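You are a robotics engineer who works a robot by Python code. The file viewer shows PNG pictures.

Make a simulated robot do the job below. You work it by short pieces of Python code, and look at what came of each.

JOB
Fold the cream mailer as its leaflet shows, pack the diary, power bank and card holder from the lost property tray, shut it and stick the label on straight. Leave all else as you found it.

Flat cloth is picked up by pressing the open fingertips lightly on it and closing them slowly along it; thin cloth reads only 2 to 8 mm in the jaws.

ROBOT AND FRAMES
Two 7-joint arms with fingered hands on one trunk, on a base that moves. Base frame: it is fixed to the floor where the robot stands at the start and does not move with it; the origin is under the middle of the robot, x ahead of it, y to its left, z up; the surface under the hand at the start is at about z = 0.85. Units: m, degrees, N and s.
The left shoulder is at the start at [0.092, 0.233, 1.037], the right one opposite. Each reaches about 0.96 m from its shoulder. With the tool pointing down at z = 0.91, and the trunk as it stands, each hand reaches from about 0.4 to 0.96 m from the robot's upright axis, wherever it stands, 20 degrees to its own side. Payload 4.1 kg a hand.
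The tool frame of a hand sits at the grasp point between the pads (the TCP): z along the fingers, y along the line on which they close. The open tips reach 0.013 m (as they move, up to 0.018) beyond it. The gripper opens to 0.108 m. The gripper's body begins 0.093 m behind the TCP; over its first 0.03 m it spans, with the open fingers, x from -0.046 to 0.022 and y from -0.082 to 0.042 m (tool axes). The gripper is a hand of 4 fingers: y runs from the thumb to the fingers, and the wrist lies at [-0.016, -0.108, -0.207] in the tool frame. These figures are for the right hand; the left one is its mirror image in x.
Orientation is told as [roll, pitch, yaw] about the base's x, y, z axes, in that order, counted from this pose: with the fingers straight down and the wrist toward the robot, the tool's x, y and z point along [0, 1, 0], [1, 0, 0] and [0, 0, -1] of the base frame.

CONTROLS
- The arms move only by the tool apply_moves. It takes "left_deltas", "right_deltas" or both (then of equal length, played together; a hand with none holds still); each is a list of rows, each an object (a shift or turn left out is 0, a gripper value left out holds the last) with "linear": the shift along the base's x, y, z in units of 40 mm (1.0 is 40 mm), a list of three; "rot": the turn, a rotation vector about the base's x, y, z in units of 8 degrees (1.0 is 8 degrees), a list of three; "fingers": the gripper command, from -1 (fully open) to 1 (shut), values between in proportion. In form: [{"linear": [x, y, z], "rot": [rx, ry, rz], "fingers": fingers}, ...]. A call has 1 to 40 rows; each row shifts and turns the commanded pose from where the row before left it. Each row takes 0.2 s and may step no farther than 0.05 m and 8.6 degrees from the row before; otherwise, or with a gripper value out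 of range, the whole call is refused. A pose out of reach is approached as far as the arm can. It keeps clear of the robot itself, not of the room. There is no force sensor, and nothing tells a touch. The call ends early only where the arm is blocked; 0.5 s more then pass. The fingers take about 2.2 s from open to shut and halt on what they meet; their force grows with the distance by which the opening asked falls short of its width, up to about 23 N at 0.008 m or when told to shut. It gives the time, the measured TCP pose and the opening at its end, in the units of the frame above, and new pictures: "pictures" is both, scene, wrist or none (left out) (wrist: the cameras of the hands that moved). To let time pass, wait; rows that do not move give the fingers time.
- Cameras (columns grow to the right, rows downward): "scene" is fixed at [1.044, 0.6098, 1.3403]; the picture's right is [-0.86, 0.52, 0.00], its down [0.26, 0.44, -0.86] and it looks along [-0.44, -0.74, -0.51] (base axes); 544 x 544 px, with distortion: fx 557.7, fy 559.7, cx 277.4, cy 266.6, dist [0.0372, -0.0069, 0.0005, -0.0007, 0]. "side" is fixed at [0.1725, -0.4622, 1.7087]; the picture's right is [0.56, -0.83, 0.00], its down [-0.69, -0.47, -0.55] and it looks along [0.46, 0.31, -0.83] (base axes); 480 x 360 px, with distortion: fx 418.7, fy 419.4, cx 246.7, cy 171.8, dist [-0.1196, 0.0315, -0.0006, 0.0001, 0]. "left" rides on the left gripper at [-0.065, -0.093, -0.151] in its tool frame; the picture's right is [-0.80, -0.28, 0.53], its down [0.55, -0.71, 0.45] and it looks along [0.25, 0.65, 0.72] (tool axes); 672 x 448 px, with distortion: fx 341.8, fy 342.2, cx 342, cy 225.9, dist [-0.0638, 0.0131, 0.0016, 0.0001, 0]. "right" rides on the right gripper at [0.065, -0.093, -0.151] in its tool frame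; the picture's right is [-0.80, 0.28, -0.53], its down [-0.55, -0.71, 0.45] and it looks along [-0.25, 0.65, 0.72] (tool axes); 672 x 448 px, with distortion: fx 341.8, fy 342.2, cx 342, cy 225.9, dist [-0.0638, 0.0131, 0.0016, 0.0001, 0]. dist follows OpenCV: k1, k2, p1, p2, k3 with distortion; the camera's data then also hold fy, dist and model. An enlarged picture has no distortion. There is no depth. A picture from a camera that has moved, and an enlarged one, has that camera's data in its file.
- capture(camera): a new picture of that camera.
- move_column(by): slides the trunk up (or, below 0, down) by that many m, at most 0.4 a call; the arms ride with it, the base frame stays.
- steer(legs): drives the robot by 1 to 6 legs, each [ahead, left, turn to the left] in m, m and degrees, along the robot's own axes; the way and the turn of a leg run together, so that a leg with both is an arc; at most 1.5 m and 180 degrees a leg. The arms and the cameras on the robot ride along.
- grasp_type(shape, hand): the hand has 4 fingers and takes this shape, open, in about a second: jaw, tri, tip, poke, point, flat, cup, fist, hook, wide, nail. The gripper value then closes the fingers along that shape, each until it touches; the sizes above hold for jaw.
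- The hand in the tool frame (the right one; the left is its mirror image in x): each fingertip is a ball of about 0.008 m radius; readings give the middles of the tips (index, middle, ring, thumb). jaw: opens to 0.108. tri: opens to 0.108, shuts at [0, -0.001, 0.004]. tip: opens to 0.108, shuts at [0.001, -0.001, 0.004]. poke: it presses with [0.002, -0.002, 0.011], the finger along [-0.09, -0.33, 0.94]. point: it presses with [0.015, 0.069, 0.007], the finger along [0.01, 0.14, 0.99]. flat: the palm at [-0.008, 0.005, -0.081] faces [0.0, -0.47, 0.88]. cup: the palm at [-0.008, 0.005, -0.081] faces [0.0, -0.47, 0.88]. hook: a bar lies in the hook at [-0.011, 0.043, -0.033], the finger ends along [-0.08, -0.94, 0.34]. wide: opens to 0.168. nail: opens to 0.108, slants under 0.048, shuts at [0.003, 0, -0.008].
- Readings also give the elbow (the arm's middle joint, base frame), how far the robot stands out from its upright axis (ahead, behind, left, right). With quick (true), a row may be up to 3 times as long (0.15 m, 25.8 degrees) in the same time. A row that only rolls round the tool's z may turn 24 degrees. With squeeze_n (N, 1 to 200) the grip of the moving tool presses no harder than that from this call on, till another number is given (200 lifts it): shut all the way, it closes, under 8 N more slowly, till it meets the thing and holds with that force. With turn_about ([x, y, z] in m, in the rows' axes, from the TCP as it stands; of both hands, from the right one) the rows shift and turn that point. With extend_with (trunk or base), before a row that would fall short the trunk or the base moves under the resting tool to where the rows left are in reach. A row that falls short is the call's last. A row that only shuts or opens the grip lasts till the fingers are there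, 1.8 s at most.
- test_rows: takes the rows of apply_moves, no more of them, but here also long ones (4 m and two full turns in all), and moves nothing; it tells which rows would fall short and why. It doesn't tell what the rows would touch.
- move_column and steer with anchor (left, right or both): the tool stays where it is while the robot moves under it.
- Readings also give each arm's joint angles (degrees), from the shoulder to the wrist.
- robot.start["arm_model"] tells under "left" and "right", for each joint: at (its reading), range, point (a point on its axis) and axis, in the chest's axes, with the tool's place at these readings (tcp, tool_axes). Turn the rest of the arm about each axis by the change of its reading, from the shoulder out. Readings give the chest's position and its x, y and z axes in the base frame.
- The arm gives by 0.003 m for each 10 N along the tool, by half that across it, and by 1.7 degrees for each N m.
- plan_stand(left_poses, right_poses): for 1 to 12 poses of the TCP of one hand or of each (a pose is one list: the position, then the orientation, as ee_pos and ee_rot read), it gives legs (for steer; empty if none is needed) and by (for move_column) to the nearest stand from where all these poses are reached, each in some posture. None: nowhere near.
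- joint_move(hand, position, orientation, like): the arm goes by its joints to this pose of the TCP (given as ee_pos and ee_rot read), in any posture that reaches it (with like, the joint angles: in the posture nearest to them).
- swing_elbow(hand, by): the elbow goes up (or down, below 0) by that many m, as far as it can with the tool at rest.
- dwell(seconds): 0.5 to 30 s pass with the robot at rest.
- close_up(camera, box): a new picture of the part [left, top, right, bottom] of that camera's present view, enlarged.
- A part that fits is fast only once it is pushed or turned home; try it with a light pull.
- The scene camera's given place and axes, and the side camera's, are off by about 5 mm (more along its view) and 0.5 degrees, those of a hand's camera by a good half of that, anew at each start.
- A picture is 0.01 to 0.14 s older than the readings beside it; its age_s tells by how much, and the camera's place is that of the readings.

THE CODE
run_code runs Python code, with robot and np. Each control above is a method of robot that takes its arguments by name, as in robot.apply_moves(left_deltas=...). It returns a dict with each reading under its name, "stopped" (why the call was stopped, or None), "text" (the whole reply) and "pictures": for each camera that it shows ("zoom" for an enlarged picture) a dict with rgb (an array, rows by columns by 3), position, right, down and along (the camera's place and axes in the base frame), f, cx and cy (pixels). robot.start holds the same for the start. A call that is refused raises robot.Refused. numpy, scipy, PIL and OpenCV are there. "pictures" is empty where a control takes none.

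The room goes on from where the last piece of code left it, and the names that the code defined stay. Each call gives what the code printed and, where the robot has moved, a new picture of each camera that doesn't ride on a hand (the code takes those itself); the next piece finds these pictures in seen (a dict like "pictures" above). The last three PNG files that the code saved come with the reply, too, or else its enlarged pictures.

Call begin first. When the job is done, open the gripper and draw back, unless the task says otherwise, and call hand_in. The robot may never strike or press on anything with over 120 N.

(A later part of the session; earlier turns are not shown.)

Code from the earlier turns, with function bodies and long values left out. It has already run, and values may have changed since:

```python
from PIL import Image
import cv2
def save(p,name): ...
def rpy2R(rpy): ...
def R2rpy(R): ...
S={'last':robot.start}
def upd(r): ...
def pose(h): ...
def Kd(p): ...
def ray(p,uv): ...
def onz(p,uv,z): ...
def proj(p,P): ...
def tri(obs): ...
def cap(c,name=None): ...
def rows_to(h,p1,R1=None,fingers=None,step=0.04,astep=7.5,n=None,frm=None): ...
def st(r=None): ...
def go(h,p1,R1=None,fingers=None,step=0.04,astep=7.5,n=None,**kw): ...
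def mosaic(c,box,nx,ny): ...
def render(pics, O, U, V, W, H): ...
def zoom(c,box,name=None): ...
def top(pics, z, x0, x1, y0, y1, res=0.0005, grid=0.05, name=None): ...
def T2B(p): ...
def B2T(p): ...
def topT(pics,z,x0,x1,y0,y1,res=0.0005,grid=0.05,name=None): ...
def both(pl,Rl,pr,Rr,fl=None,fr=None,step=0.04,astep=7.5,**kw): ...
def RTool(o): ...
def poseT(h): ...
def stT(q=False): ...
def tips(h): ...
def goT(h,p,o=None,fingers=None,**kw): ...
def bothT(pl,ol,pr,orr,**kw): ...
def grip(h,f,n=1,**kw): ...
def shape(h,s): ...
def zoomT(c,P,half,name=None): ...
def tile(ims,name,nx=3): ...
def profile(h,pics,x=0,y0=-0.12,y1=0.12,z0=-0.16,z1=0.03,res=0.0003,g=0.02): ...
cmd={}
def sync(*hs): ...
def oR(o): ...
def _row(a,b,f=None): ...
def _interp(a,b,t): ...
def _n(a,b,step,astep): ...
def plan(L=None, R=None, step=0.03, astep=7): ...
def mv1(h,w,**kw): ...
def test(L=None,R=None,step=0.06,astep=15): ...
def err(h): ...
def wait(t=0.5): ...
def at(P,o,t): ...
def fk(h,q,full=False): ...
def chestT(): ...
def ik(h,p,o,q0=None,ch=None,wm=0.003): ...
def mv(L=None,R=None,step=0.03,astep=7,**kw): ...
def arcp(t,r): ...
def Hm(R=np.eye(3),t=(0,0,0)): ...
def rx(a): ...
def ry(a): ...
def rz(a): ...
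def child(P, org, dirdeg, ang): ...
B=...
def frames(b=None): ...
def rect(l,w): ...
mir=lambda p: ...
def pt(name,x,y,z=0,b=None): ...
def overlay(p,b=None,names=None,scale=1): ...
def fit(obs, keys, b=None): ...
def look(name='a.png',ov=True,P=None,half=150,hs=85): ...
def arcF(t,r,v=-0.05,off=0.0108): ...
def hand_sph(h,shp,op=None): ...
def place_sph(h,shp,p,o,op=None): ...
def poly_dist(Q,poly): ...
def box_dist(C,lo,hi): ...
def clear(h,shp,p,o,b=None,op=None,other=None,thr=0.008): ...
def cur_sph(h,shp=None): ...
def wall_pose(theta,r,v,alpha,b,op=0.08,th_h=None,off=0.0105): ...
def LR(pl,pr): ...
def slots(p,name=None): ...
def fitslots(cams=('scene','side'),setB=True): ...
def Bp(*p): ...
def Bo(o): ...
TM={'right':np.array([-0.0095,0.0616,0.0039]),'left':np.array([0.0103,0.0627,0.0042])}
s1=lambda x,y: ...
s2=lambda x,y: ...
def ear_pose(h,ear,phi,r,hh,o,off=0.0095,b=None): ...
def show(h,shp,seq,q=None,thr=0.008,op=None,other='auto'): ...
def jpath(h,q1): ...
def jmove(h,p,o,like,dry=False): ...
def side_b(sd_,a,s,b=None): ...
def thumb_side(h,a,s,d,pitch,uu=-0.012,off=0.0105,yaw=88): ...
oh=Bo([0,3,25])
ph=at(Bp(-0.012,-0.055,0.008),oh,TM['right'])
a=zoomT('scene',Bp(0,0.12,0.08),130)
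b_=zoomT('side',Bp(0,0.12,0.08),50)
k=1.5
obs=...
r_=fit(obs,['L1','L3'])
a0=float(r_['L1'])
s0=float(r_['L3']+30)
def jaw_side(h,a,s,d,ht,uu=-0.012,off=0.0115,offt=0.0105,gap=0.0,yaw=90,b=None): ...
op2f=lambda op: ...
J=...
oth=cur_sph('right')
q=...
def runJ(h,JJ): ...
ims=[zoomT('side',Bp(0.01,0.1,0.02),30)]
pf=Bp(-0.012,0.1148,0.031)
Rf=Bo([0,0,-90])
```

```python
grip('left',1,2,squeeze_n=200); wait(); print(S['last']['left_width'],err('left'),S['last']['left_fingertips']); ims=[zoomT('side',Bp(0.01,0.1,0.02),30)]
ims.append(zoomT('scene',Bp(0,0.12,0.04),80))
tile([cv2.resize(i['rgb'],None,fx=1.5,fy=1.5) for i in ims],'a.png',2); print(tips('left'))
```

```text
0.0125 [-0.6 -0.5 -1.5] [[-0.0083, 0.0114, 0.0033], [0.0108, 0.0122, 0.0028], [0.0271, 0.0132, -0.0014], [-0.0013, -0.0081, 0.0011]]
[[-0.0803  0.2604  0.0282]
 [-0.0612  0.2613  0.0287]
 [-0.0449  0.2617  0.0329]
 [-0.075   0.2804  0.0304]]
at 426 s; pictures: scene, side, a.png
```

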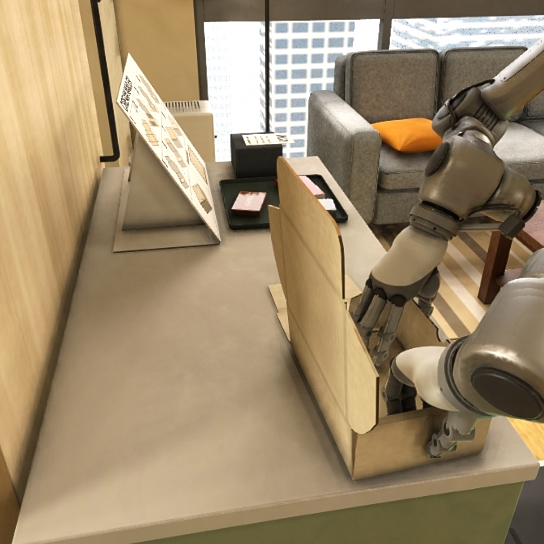

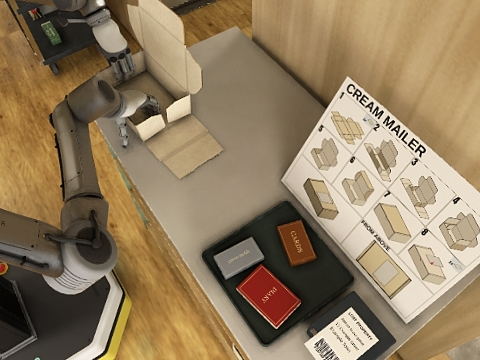

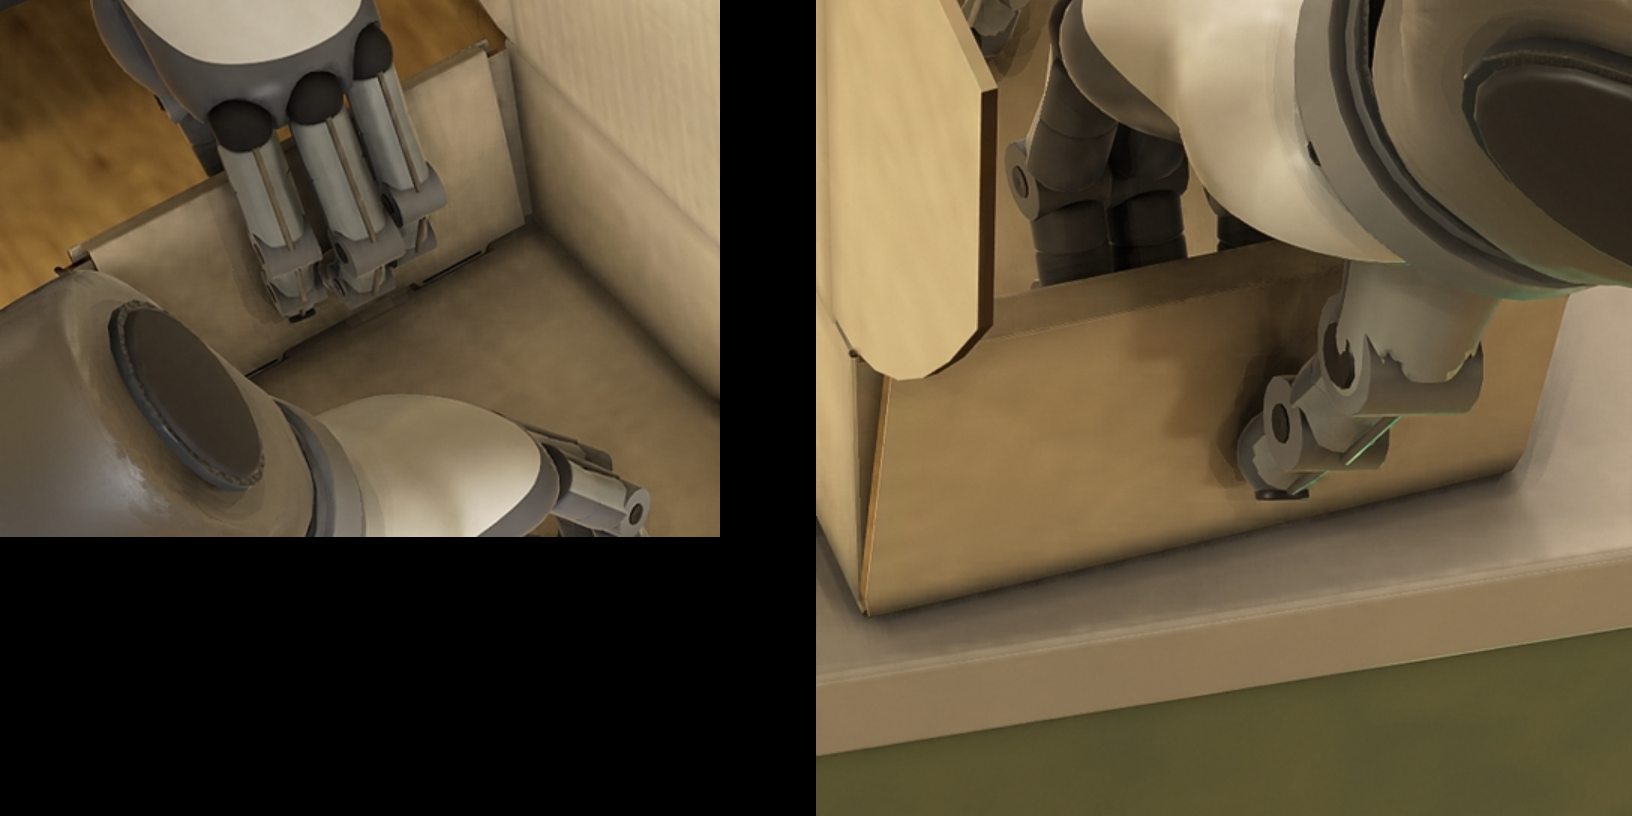

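```python
ims=[zoomT('side',Bp(0.04,0.111,0.003),12),zoomT('right',Bp(0.04,0.111,0.003),40)]
tile([cv2.resize(i['rgb'],None,fx=1.4,fy=1.4,interpolation=cv2.INTER_CUBIC) for i in ims],'a.png',2)
```

```text
at 426 s; pictures: a.png
```

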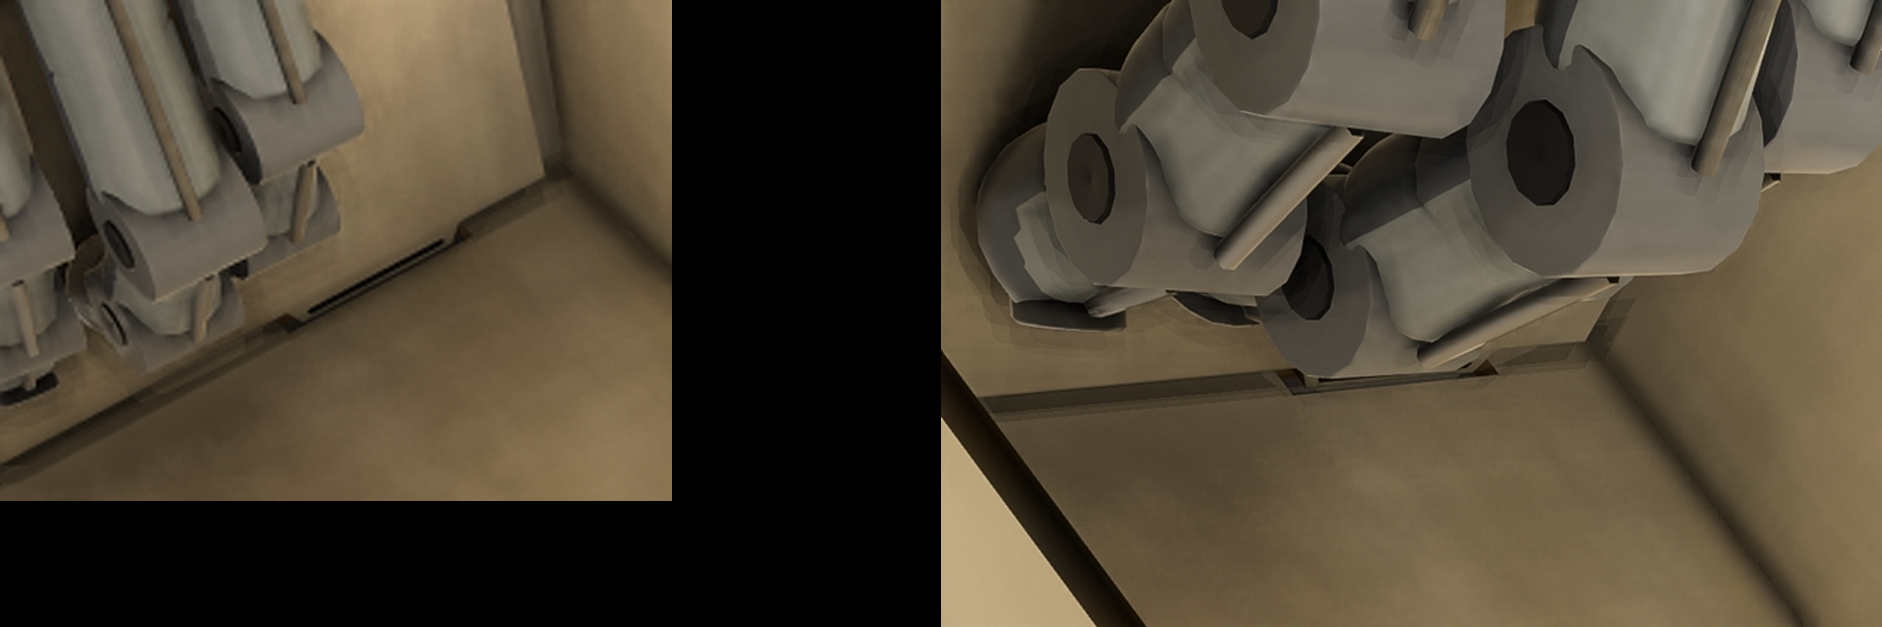

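```python
mv(L=[(pf+[0,0,-0.004],Bo([0,6,-90]))],step=0.001,astep=1.5); wait(); print(S['last']['left_width'],err('left'),tips('left'))
ims=[zoomT('side',Bp(0.04,0.111,0.003),12),zoomT('right',Bp(0.04,0.111,0.003),40)]
tile([cv2.resize(i['rgb'],None,fx=1.4,fy=1.4,interpolation=cv2.INTER_CUBIC) for i in ims],'a.png',2)
```

```text
0.0124 [ 0.6 -1.8  3. ] [[-0.079   0.2594  0.0275]
 [-0.0608  0.2617  0.029 ]
 [-0.0435  0.2611  0.032 ]
 [-0.0739  0.2801  0.0317]]
at 428 s; pictures: scene, side, a.png
```

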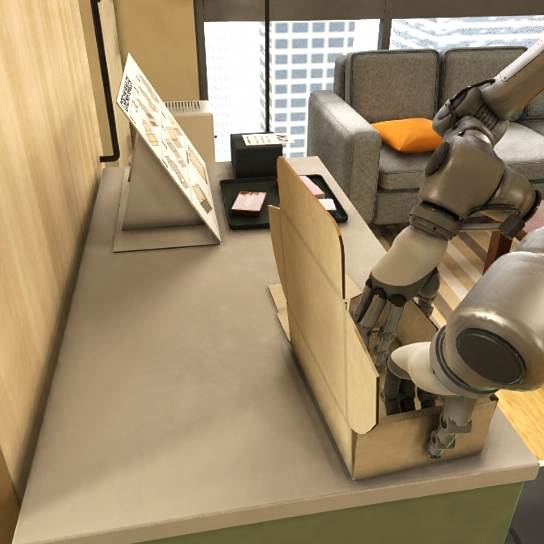

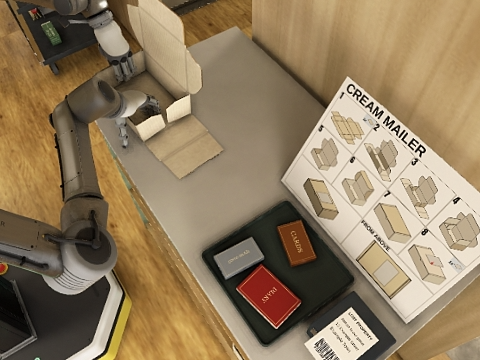

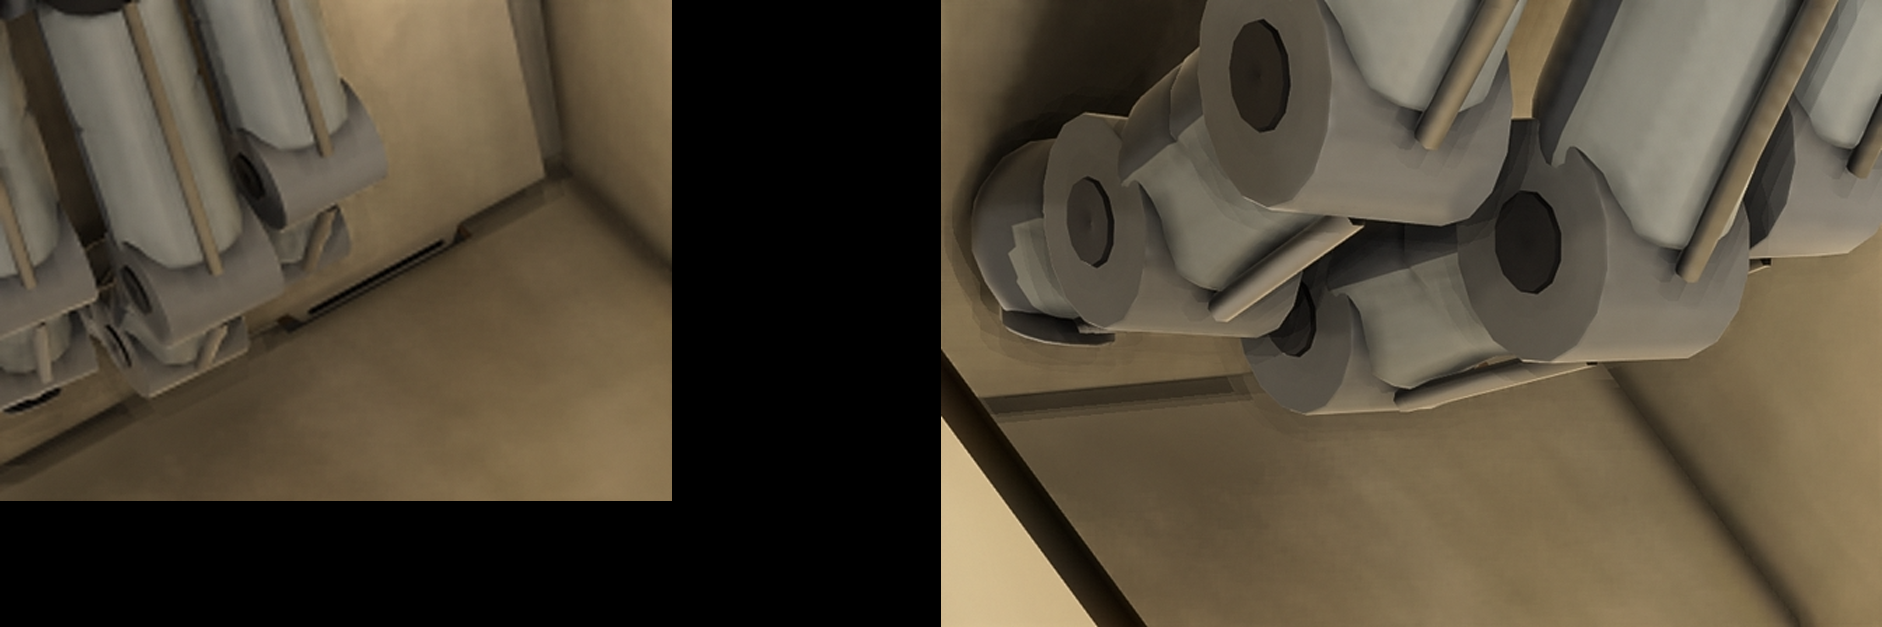

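```python
mv(L=[(pf,Bo([0,0,-90]))],step=0.002,astep=2)
grip('left',op2f(0.026),2); wait(1); print(S['last']['left_width'],err('left'),tips('left'))
ims=[zoomT('side',Bp(0.04,0.111,0.003),12),zoomT('right',Bp(0.04,0.111,0.003),40)]
tile([cv2.resize(i['rgb'],None,fx=1.4,fy=1.4,interpolation=cv2.INTER_CUBIC) for i in ims],'a.png',2)
```

```text
0.0273 [ 0.9 -0.8 -1.7] [[-0.079   0.2502  0.0271]
 [-0.0594  0.2517  0.0271]
 [-0.0426  0.2529  0.0314]
 [-0.0723  0.2938  0.0284]]
at 432 s; pictures: scene, side, a.png
```

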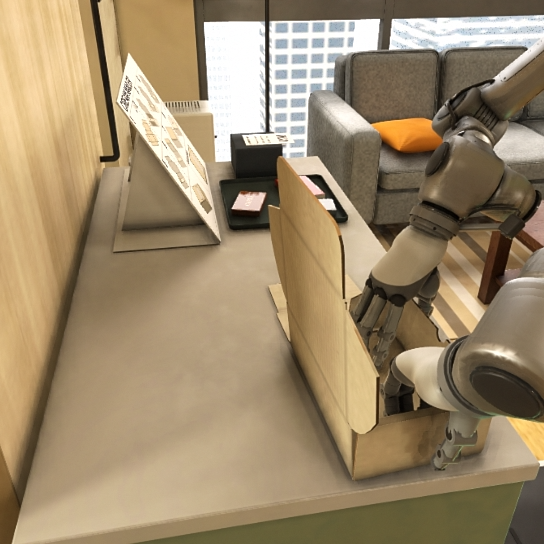

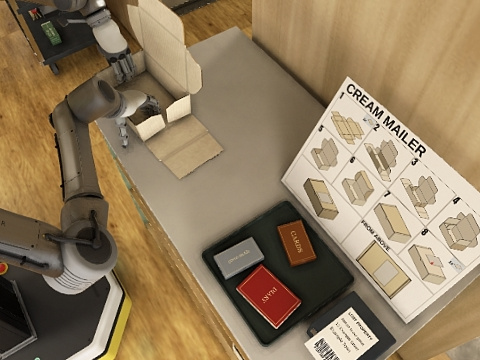

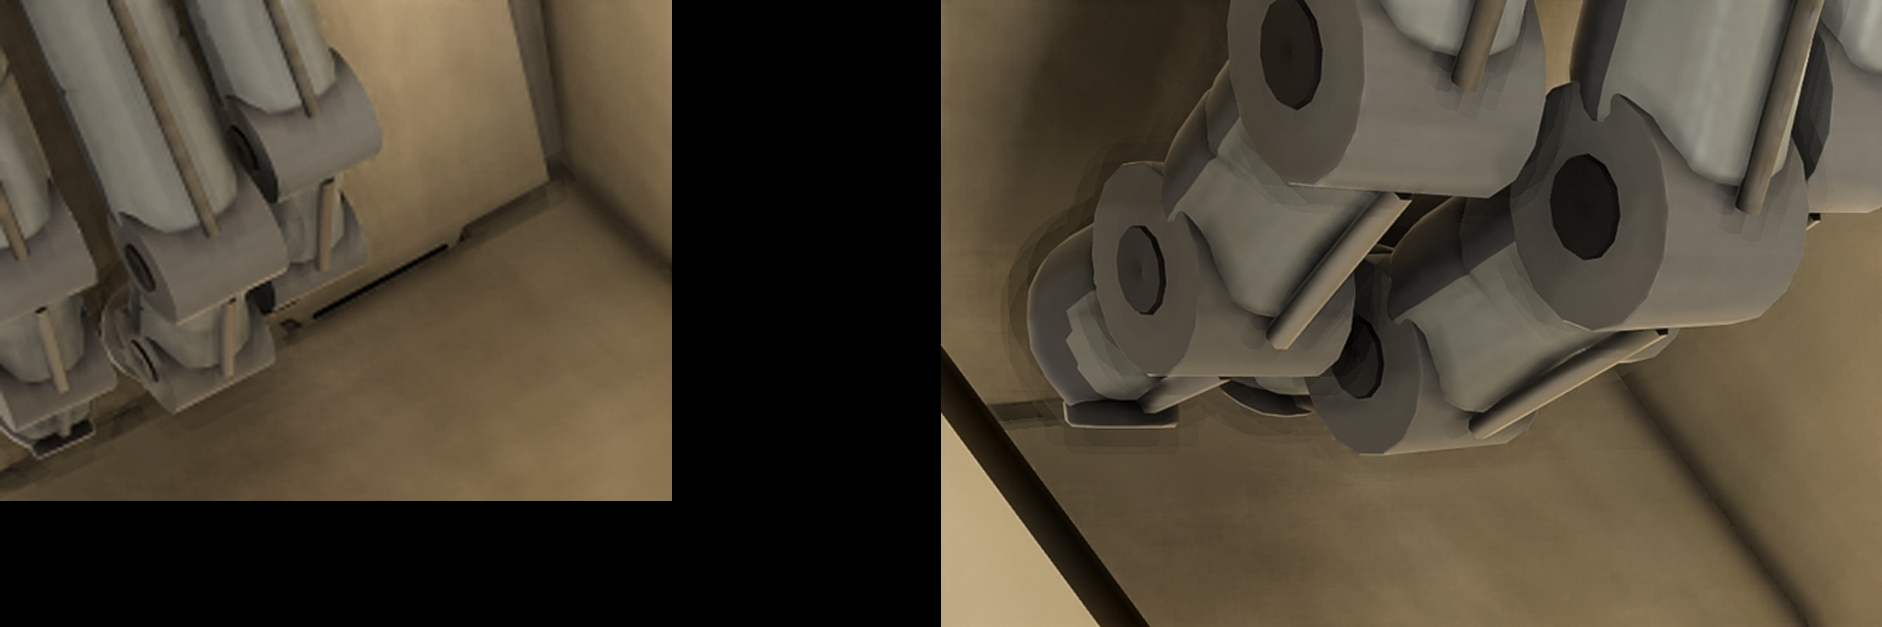

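```python
mv(L=[(pf+[0,0,0.085],None)],step=0.008); mv(L=[([-0.09,0.42,0.22],[0,-10,-70])])
mv(R=[(ph+[0,0,0.02],oh),(ph+[-0.01,0,0.10],oh)],step=0.01); wait()
ims=[zoomT('right',Bp(0.0,0.111,0.035),100)]
mv(R=[([-0.10,-0.08,0.16],[0,0,45]),([-0.1,-0.3,0.18],[0,0,50])]); wait()
ims+=[zoomT('side',Bp(0.0,0.111,0.035),28),zoomT('scene',Bp(0.0,0.111,0.035),80)]
tile([cv2.resize(i['rgb'],None,fx=1.4,fy=1.4,interpolation=cv2.INTER_CUBIC) for i in ims],'a.png',2)
```

```text
at 444 s; pictures: scene, side, a.png
```

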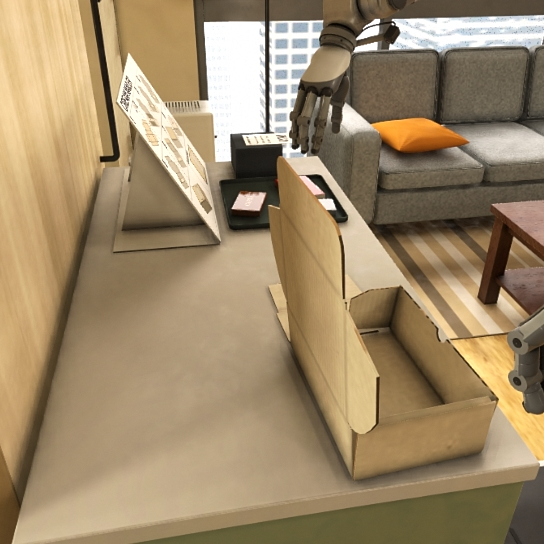

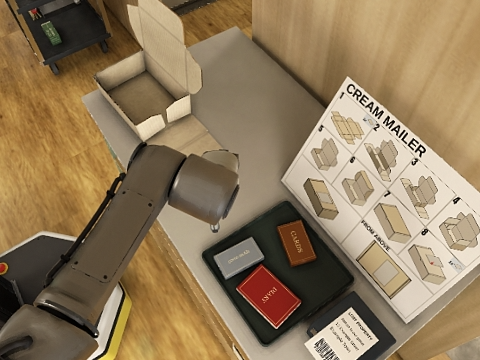

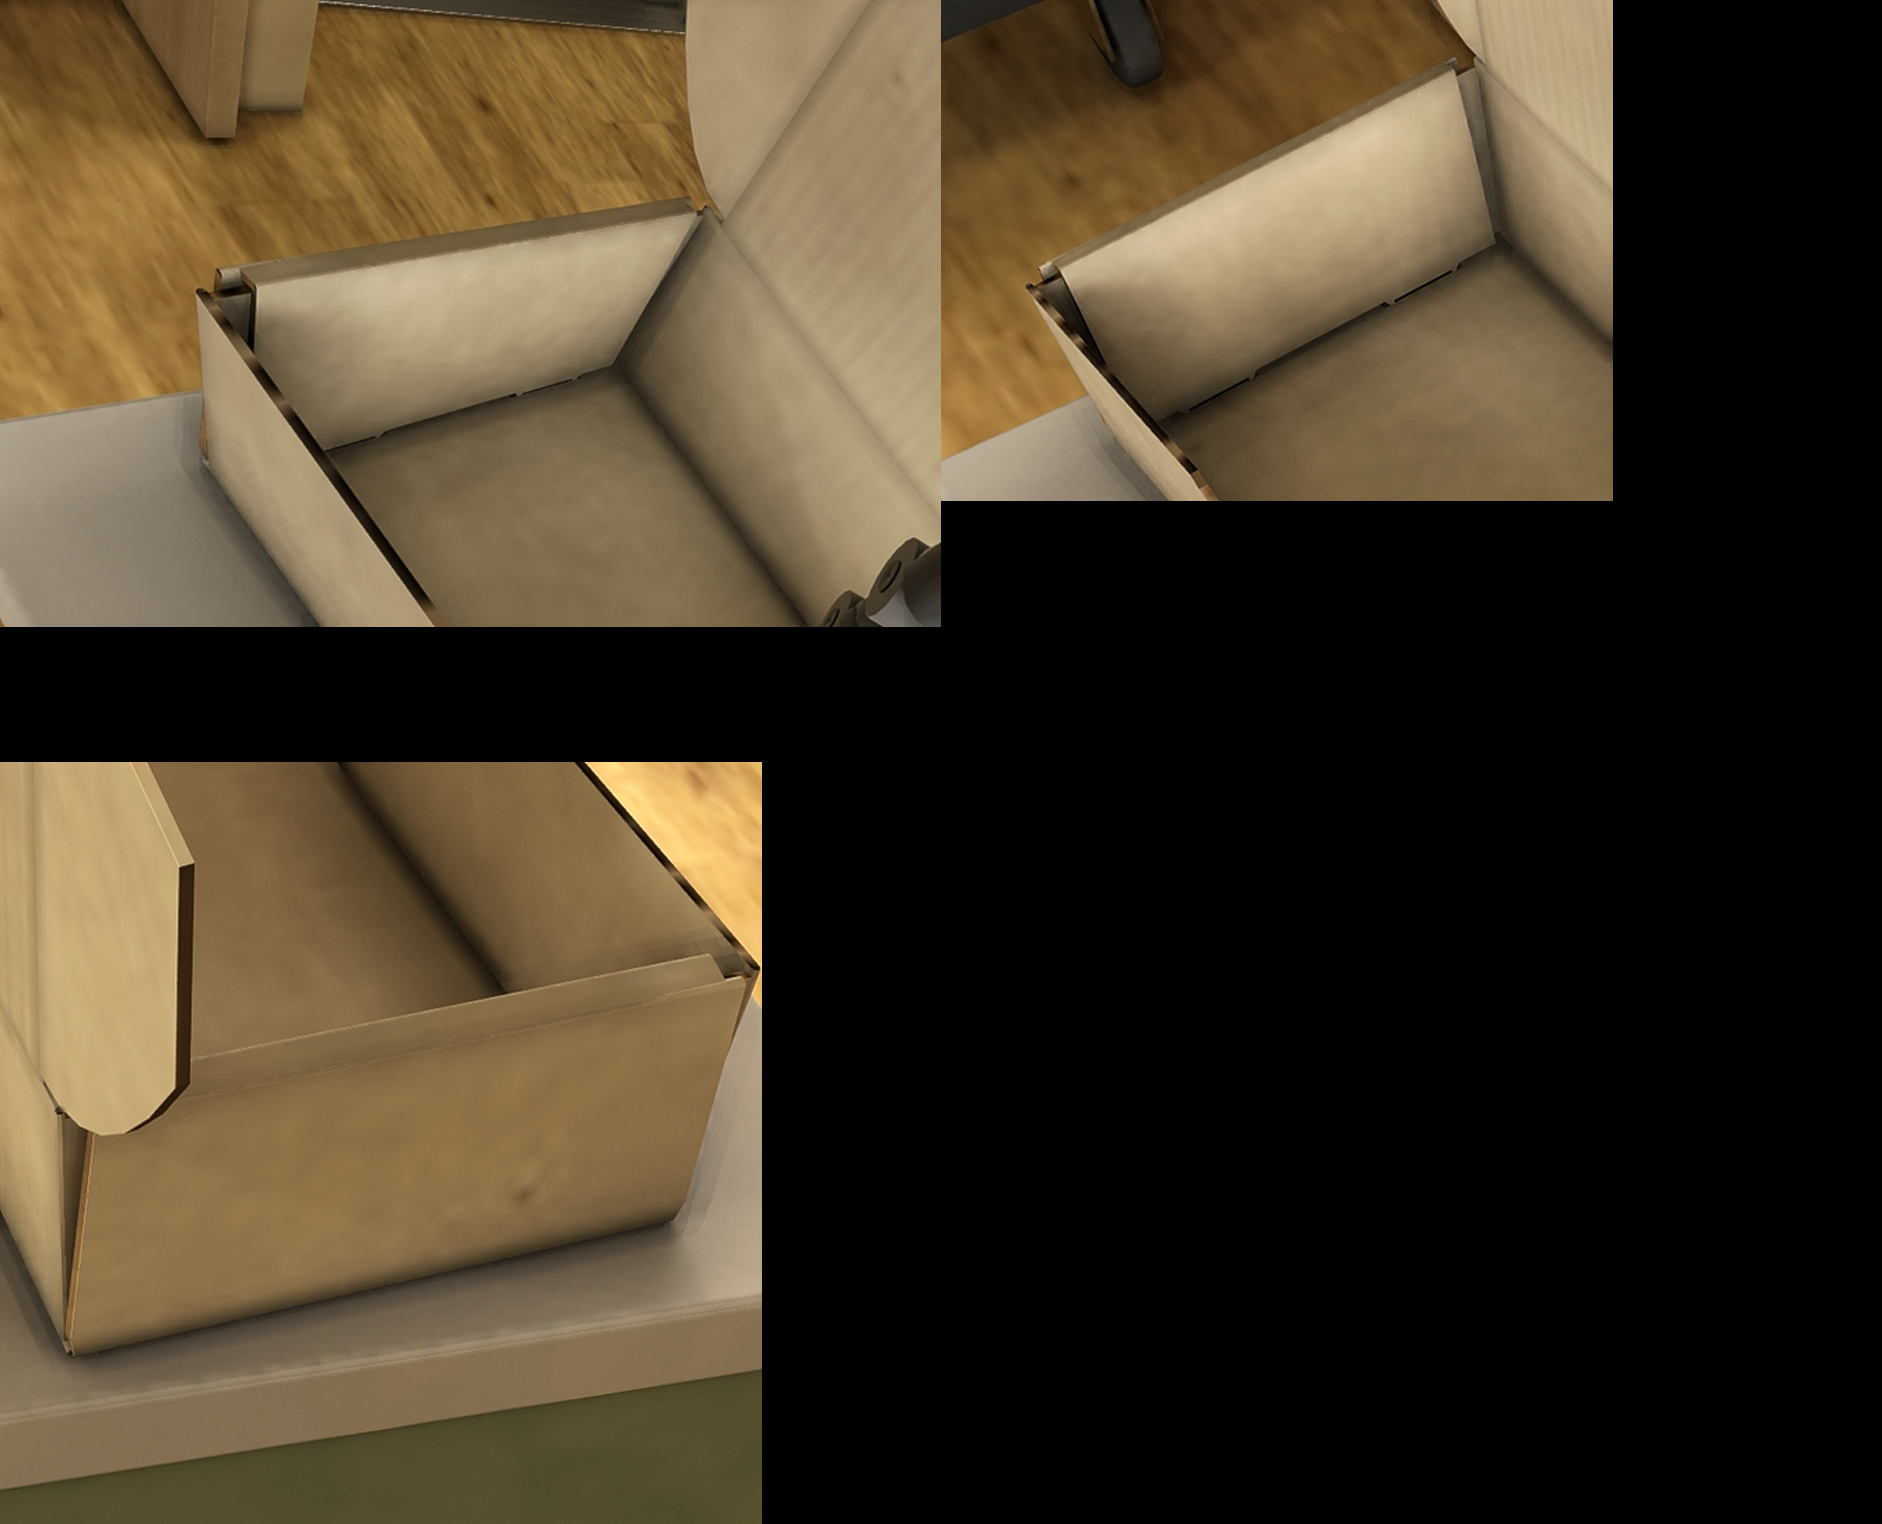

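```python
B['Bk']=85
fitslots(setB=False)
grip('left',-1,2); shape('right','nail'); grip('right',0.2,2); th=np.array(S['last']['right_fingertips'][3]); print(th)
ohl=Bo([0,3,-25]); phl=at(Bp(-0.008,0.05,0.008),ohl,TM['left']); print(clear('left','jaw',phl,ohl,thr=0.012))
mv(L=[(phl+[0,0,0.13],ohl)]); mv(L=[(phl+[0,0,0.012],ohl)],step=0.02); mv(L=[(phl+[0,0,-0.003],ohl)],step=0.004); wait(); print(err('left'))
on=Bo([0,-8,90])
def NB(v,z,o=None): 
    o=on if o is None else o; return (at(Bp(0.0,v,z-B['z']),o,th),o)
mv(R=[NB(-0.288,0.10),NB(-0.288,0.025)]); mv(R=[NB(-0.288,0.0085)],step=0.003); wait(); print(err('right'),tips('right')[3]); stT(1)
tile([overlay(zoomT('side',Bp(0,-0.26,0.0),40)),overlay(cap('right'))],'a.png',2)
```

```text
scene few [[-0.0828  0.0448]]
side [2, 3] [-0.0538  0.1584  6.7315] res 0.0005
[-0.0011 -0.0301 -0.0083]
{'base:iT': -1, 'base:mT': -1, 'table:iT': 2, 'table:mT': 2, 'base:m2': 3, 'base:rT': 3, 'base:i2': 4, 'table:i2': 6, 'table:m2': 6, 'table:rT': 6, 'base:r2': 8, 'F:t0': 11, 'table:tT': 11, 'table:r2': 11}
[-0.8  0.2  3.2]
[-0.8  2.1 -1. ] [-0.0273 -0.1253  0.0075]
left [-0.1271  0.2222  0.0174] [  0.4   1.6 -20.1] w 0.1043 jaw ('q', [24.1, 38.1, -58.3, 117.0, 12.0, -70.8, 52.8], 'el', array([-0.41,  0.55,  0.2 ]))
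right [-0.0308 -0.0945  0.0035] [-0.  -8.1 94.4] w 0.0437 nail ('q', [42.3, 41.5, -46.6, 75.4, 102.1, -66.8, -74.0], 'el', array([-0.32, -0.34,  0.29]))
at 460 s; pictures: scene, side, a.png
```

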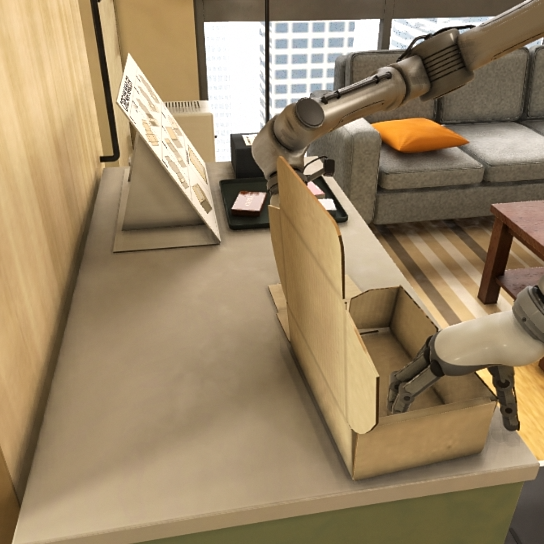

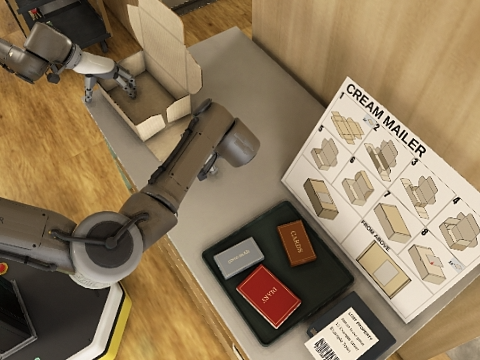

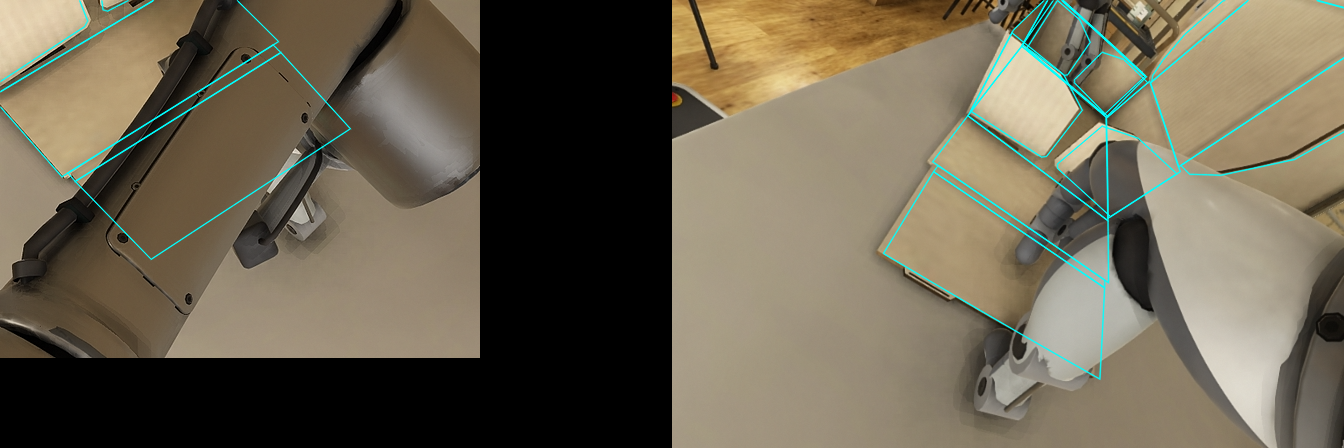

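```python
for z in (0.0065,0.005,0.0035):
    mv(R=[NB(-0.288,z)],step=0.003); wait(); print(z,err('right'),tips('right')[3],S['last']['right_fingertips'][3])
    if err('right')[2]>1.0: break
zc=z
def toB(P): return (np.linalg.inv(frames()['base'])@np.r_[P,1])[:3]
for v in (-0.280,-0.275,-0.271):
    mv(R=[NB(v,zc)],step=0.003); wait(); print(v,err('right'),toB(tips('right')[3]),S['last']['right_fingertips'][3])
zoomT('right',Bp(0,-0.26,0),90,'a.png');
```

```text
0.0065 [-0.9  1.9  1.1] [-0.0273 -0.1255  0.0076] [-0.0011, -0.0301, -0.0083]
-0.28 [ 0.  -0.1  1.4] [ 0.0001 -0.2804  0.007 ] [-0.0014, -0.0303, -0.0094]
-0.275 [-1.1 -0.3  0.6] [-0.001  -0.2757  0.006 ] [-0.0015, -0.0304, -0.0092]
-0.271 [-1.  -2.1  2.4] [-0.0005 -0.2755  0.0072] [-0.0021, -0.0325, -0.0087]
at 465 s; pictures: scene, side, a.png
```

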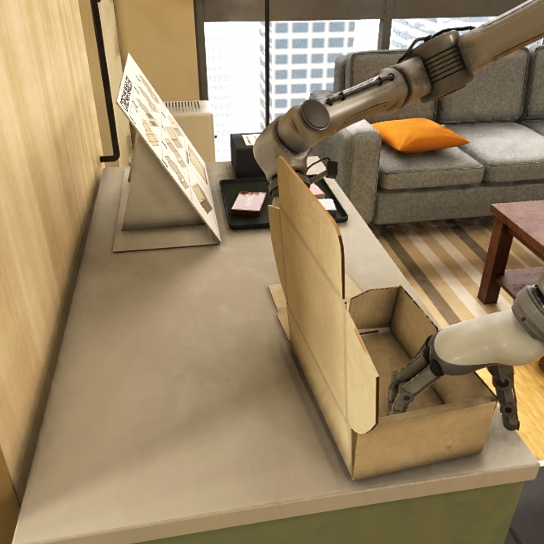

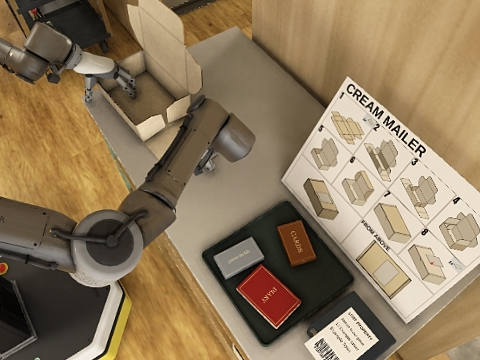

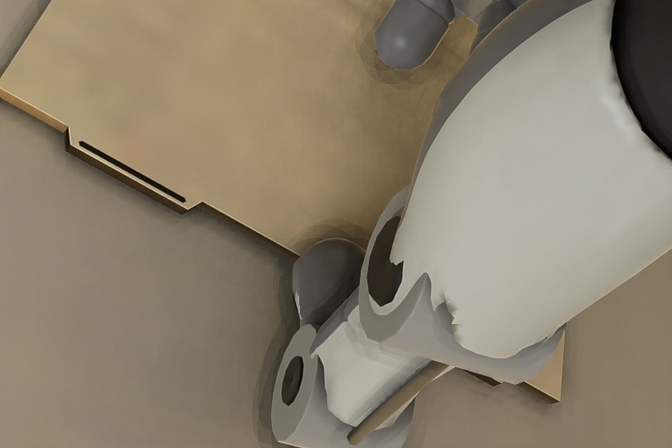

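```python
tn=th+on.T@(rz(B['yaw'])@np.array([0,0.0065,-0.009]))
def NE(s,pre,pitch):
    bb=side_b('R',0,s);P=pt('R3',0.07-pre,0,-0.002,bb)+[0,0,-0.0012];o=Bo([0,pitch,90]);return (at(P,o,tn),o)
print(NE(0,0.007,-8)[0],NB(-0.269,0.008)[0])
mv(R=[NB(-0.2685,zc)],step=0.003)
mv(R=[NE(s,p_,pi) for s,p_,pi in((5,0.0075,-8),(10,0.0075,-8),(18,0.007,-7),(26,0.007,-5),(34,0.0065,-2))],step=0.003,astep=2); wait(); print(err('right'),S['last']['right_fingertips'][3])
B.update(side_b('R',0,34)); Image.fromarray(overlay(zoomT('right',Bp(0,-0.23,0.02),130))).save('a.png')
```

```text
[-0.0316 -0.0772  0.0038] [-0.0316 -0.0777  0.004 ]
[-0.2 -0.2 -0.2] [-0.0003, -0.0301, -0.0088]
at 470 s; pictures: scene, side, a.png
```

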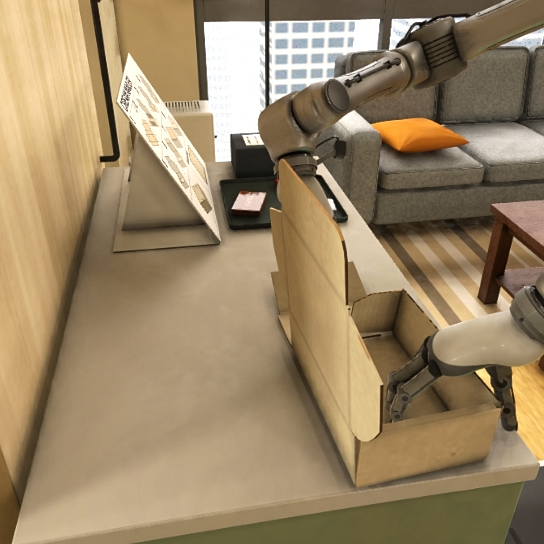

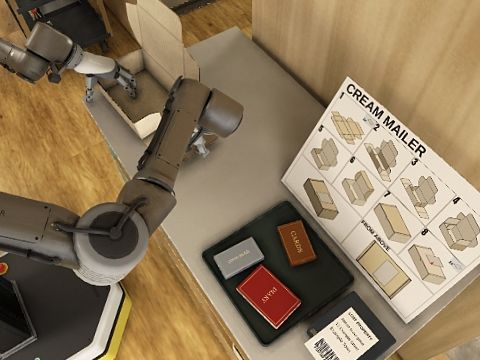

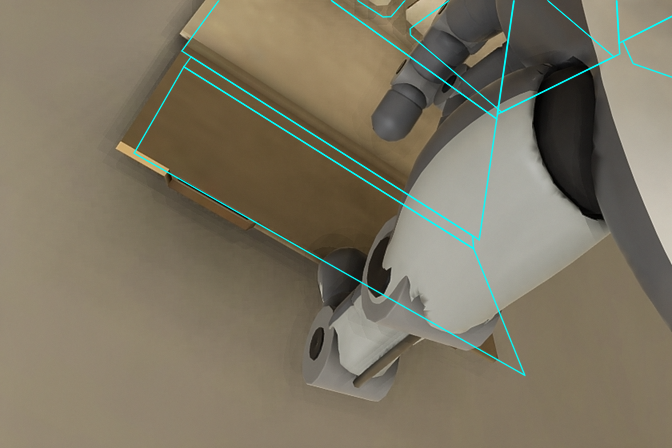

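```python
a=zoomT('scene',Bp(0,0.11,0.035),90); c_=zoomT('right',Bp(0,-0.22,0.02),150)
tile([overlay(a,scale=1.5),overlay(c_,scale=1.5)],'a.png',2); print(err('left'),tips('left'))
```

```text
[1.5 0.2 2.8] [[-0.0695  0.1911  0.0116]
 [-0.0632  0.2091  0.0116]
 [-0.0558  0.2246  0.0162]
 [-0.1787  0.2479  0.0173]]
at 470 s; pictures: none, as the robot has not moved
```

```python
tile([overlay(a,scale=1.4),overlay(c_,scale=1.4)],'a.png',2)
```

```text
at 470 s; pictures: a.png
```

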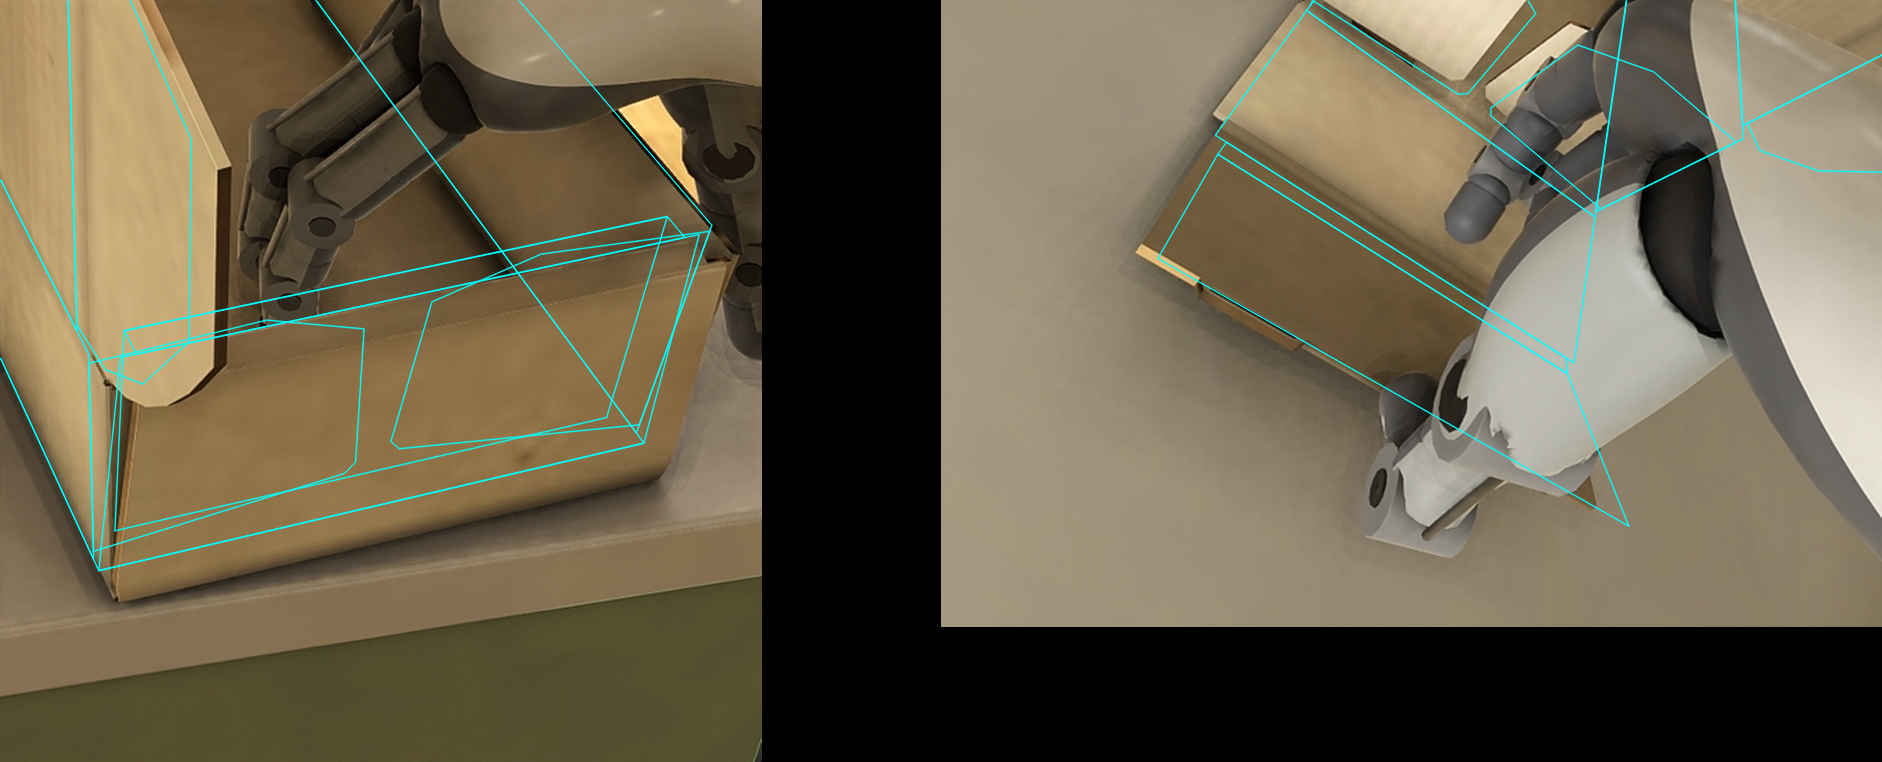

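```python
k=1.4
obs=[(a,(120/k,599/k),'base',0.076,0.119),(a,(663/k,476/k),'base',-0.076,0.119),(a,(106/k,383/k),'Bk',0.072,0.1145),(a,(737/k,255/k),'F',0.071,-0.1145),(c_,((1214-941)/k,115/k),'R1',0.0735,-0.076),(c_,((1140-941)/k,247/k),'R3',0.07,-0.069),(c_,((1594-941)/k,508/k),'R3',0.07,0.069)]
r_=fit(obs,['u','v','yaw','R1','R3'])
B.update({k:float(v) for k,v in r_.items()})
p,R=cmd['right']; nail=p+R@tn; print(toB(nail),toB(pt('R3',0.07,0,-0.002)))
```

```text
{'u': -0.0534, 'v': 0.1682, 'yaw': 4.389, 'R1': -2.3778, 'R3': 12.9228} res [-3.   0.4  4.5 -2.4 -0.6 -0.9 -0.5 -1.   1.6 -0.8  1.3 -0.2 -1.6 -0.3]
[ 0.0041 -0.2612  0.0348] [ 0.     -0.2617  0.0294]
at 470 s; pictures: none, as the robot has not moved
```

```python
B['R1']=0
mv(R=[NE(s,p_,pi) for s,p_,pi in((38,0.001,-2),(44,0.002,0),(50,0.0025,2),(56,0.0025,4),(62,0.0025,6))],step=0.003,astep=2); wait(); print(err('right'),S['last']['right_fingertips'][3])
B.update(side_b('R',0,62)); a=overlay(zoomT('right',Bp(0,-0.21,0.03),150))
p,R=cmd['right']; mv(R=[(p+rz(B['yaw'])@np.array([0,-0.03,0.012]),Bo([0,-8,90])),(p+rz(B['yaw'])@np.array([0,-0.06,0.012]),None)],step=0.006); wait()
B.update(side_b('R',0,22)); c_=zoomT('right',Bp(0,-0.22,0.02),150)
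tile([a,overlay(c_)],'a.png',2)
```

```text
[-1.2  3.5 -0.9] [-0.0003, -0.0301, -0.0088]
at 477 s; pictures: scene, side, a.png
```

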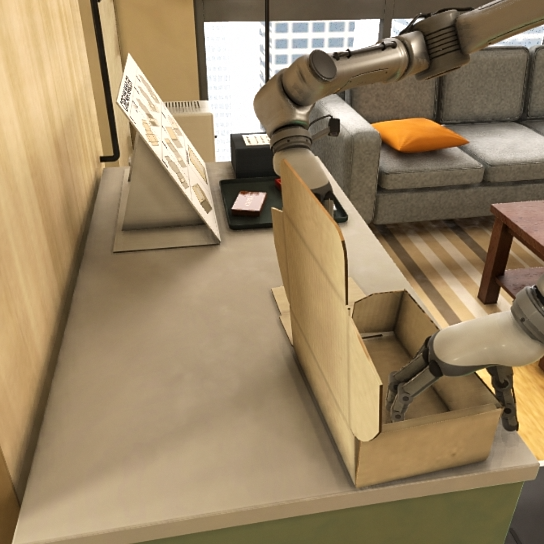

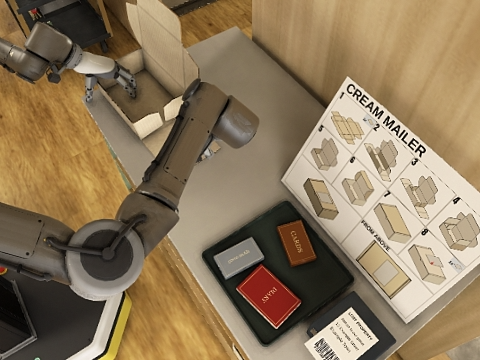

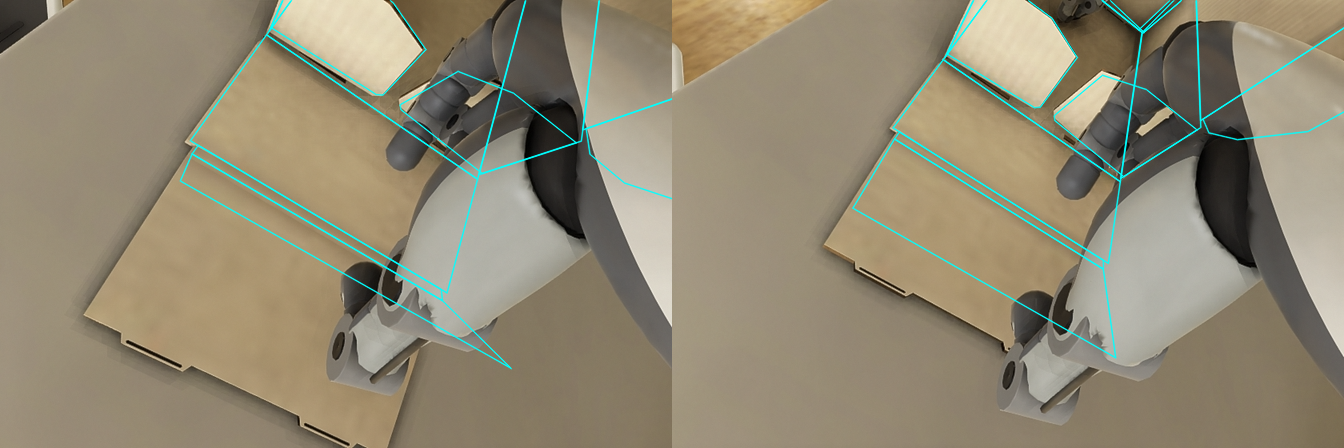

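```python
r_=fit([(c_,(153,246),'R3',0.07,-0.069)],['R3'],dict(B,R2=3)); 
B.update(side_b('R',0,6))
mv(R=[([-0.08,-0.28,0.16],[0,-8,75])])
mv(L=[(phl+[0,0,0.02],ohl),(phl+[-0.01,0,0.11],ohl)],step=0.01)
grip('left',op2f(0.04),2)
pf=Bp(-0.012,0.1148,0.038); Rf=Bo([0,0,-90]); print(clear('left','jaw',pf,Rf,op=0.04))
mv(L=[(pf+[-0.02,0.02,0.11],Bo([0,0,-70])),(pf+[0,0,0.08],Rf)]); mv(L=[(pf,Rf)],step=0.01)
grip('left',1,2,squeeze_n=15); wait(); print(S['last']['left_width'],err('left'))
B0=dict(B); B.update(u=-0.035,v=0.085,yaw=0)
pf=Bp(-0.012,0.1148,0.039); Rf=Bo([0,0,-90]); mv(L=[(pf,Rf)],step=0.005,astep=1); wait()
fitslots(setB=False); look(half=220,hs=90,P=[B['u'],B['v'],0.08])
```

```text
{'R3': -3.5207} res [1.1 0.7]
{}
0.0046 [ 0.6  0.3 -3.8]
scene few [[-0.0746 -0.0227]]
side [2, 3] [-0.0372  0.0878  1.9092] res 0.0002
at 498 s; pictures: scene, side, a.png
```

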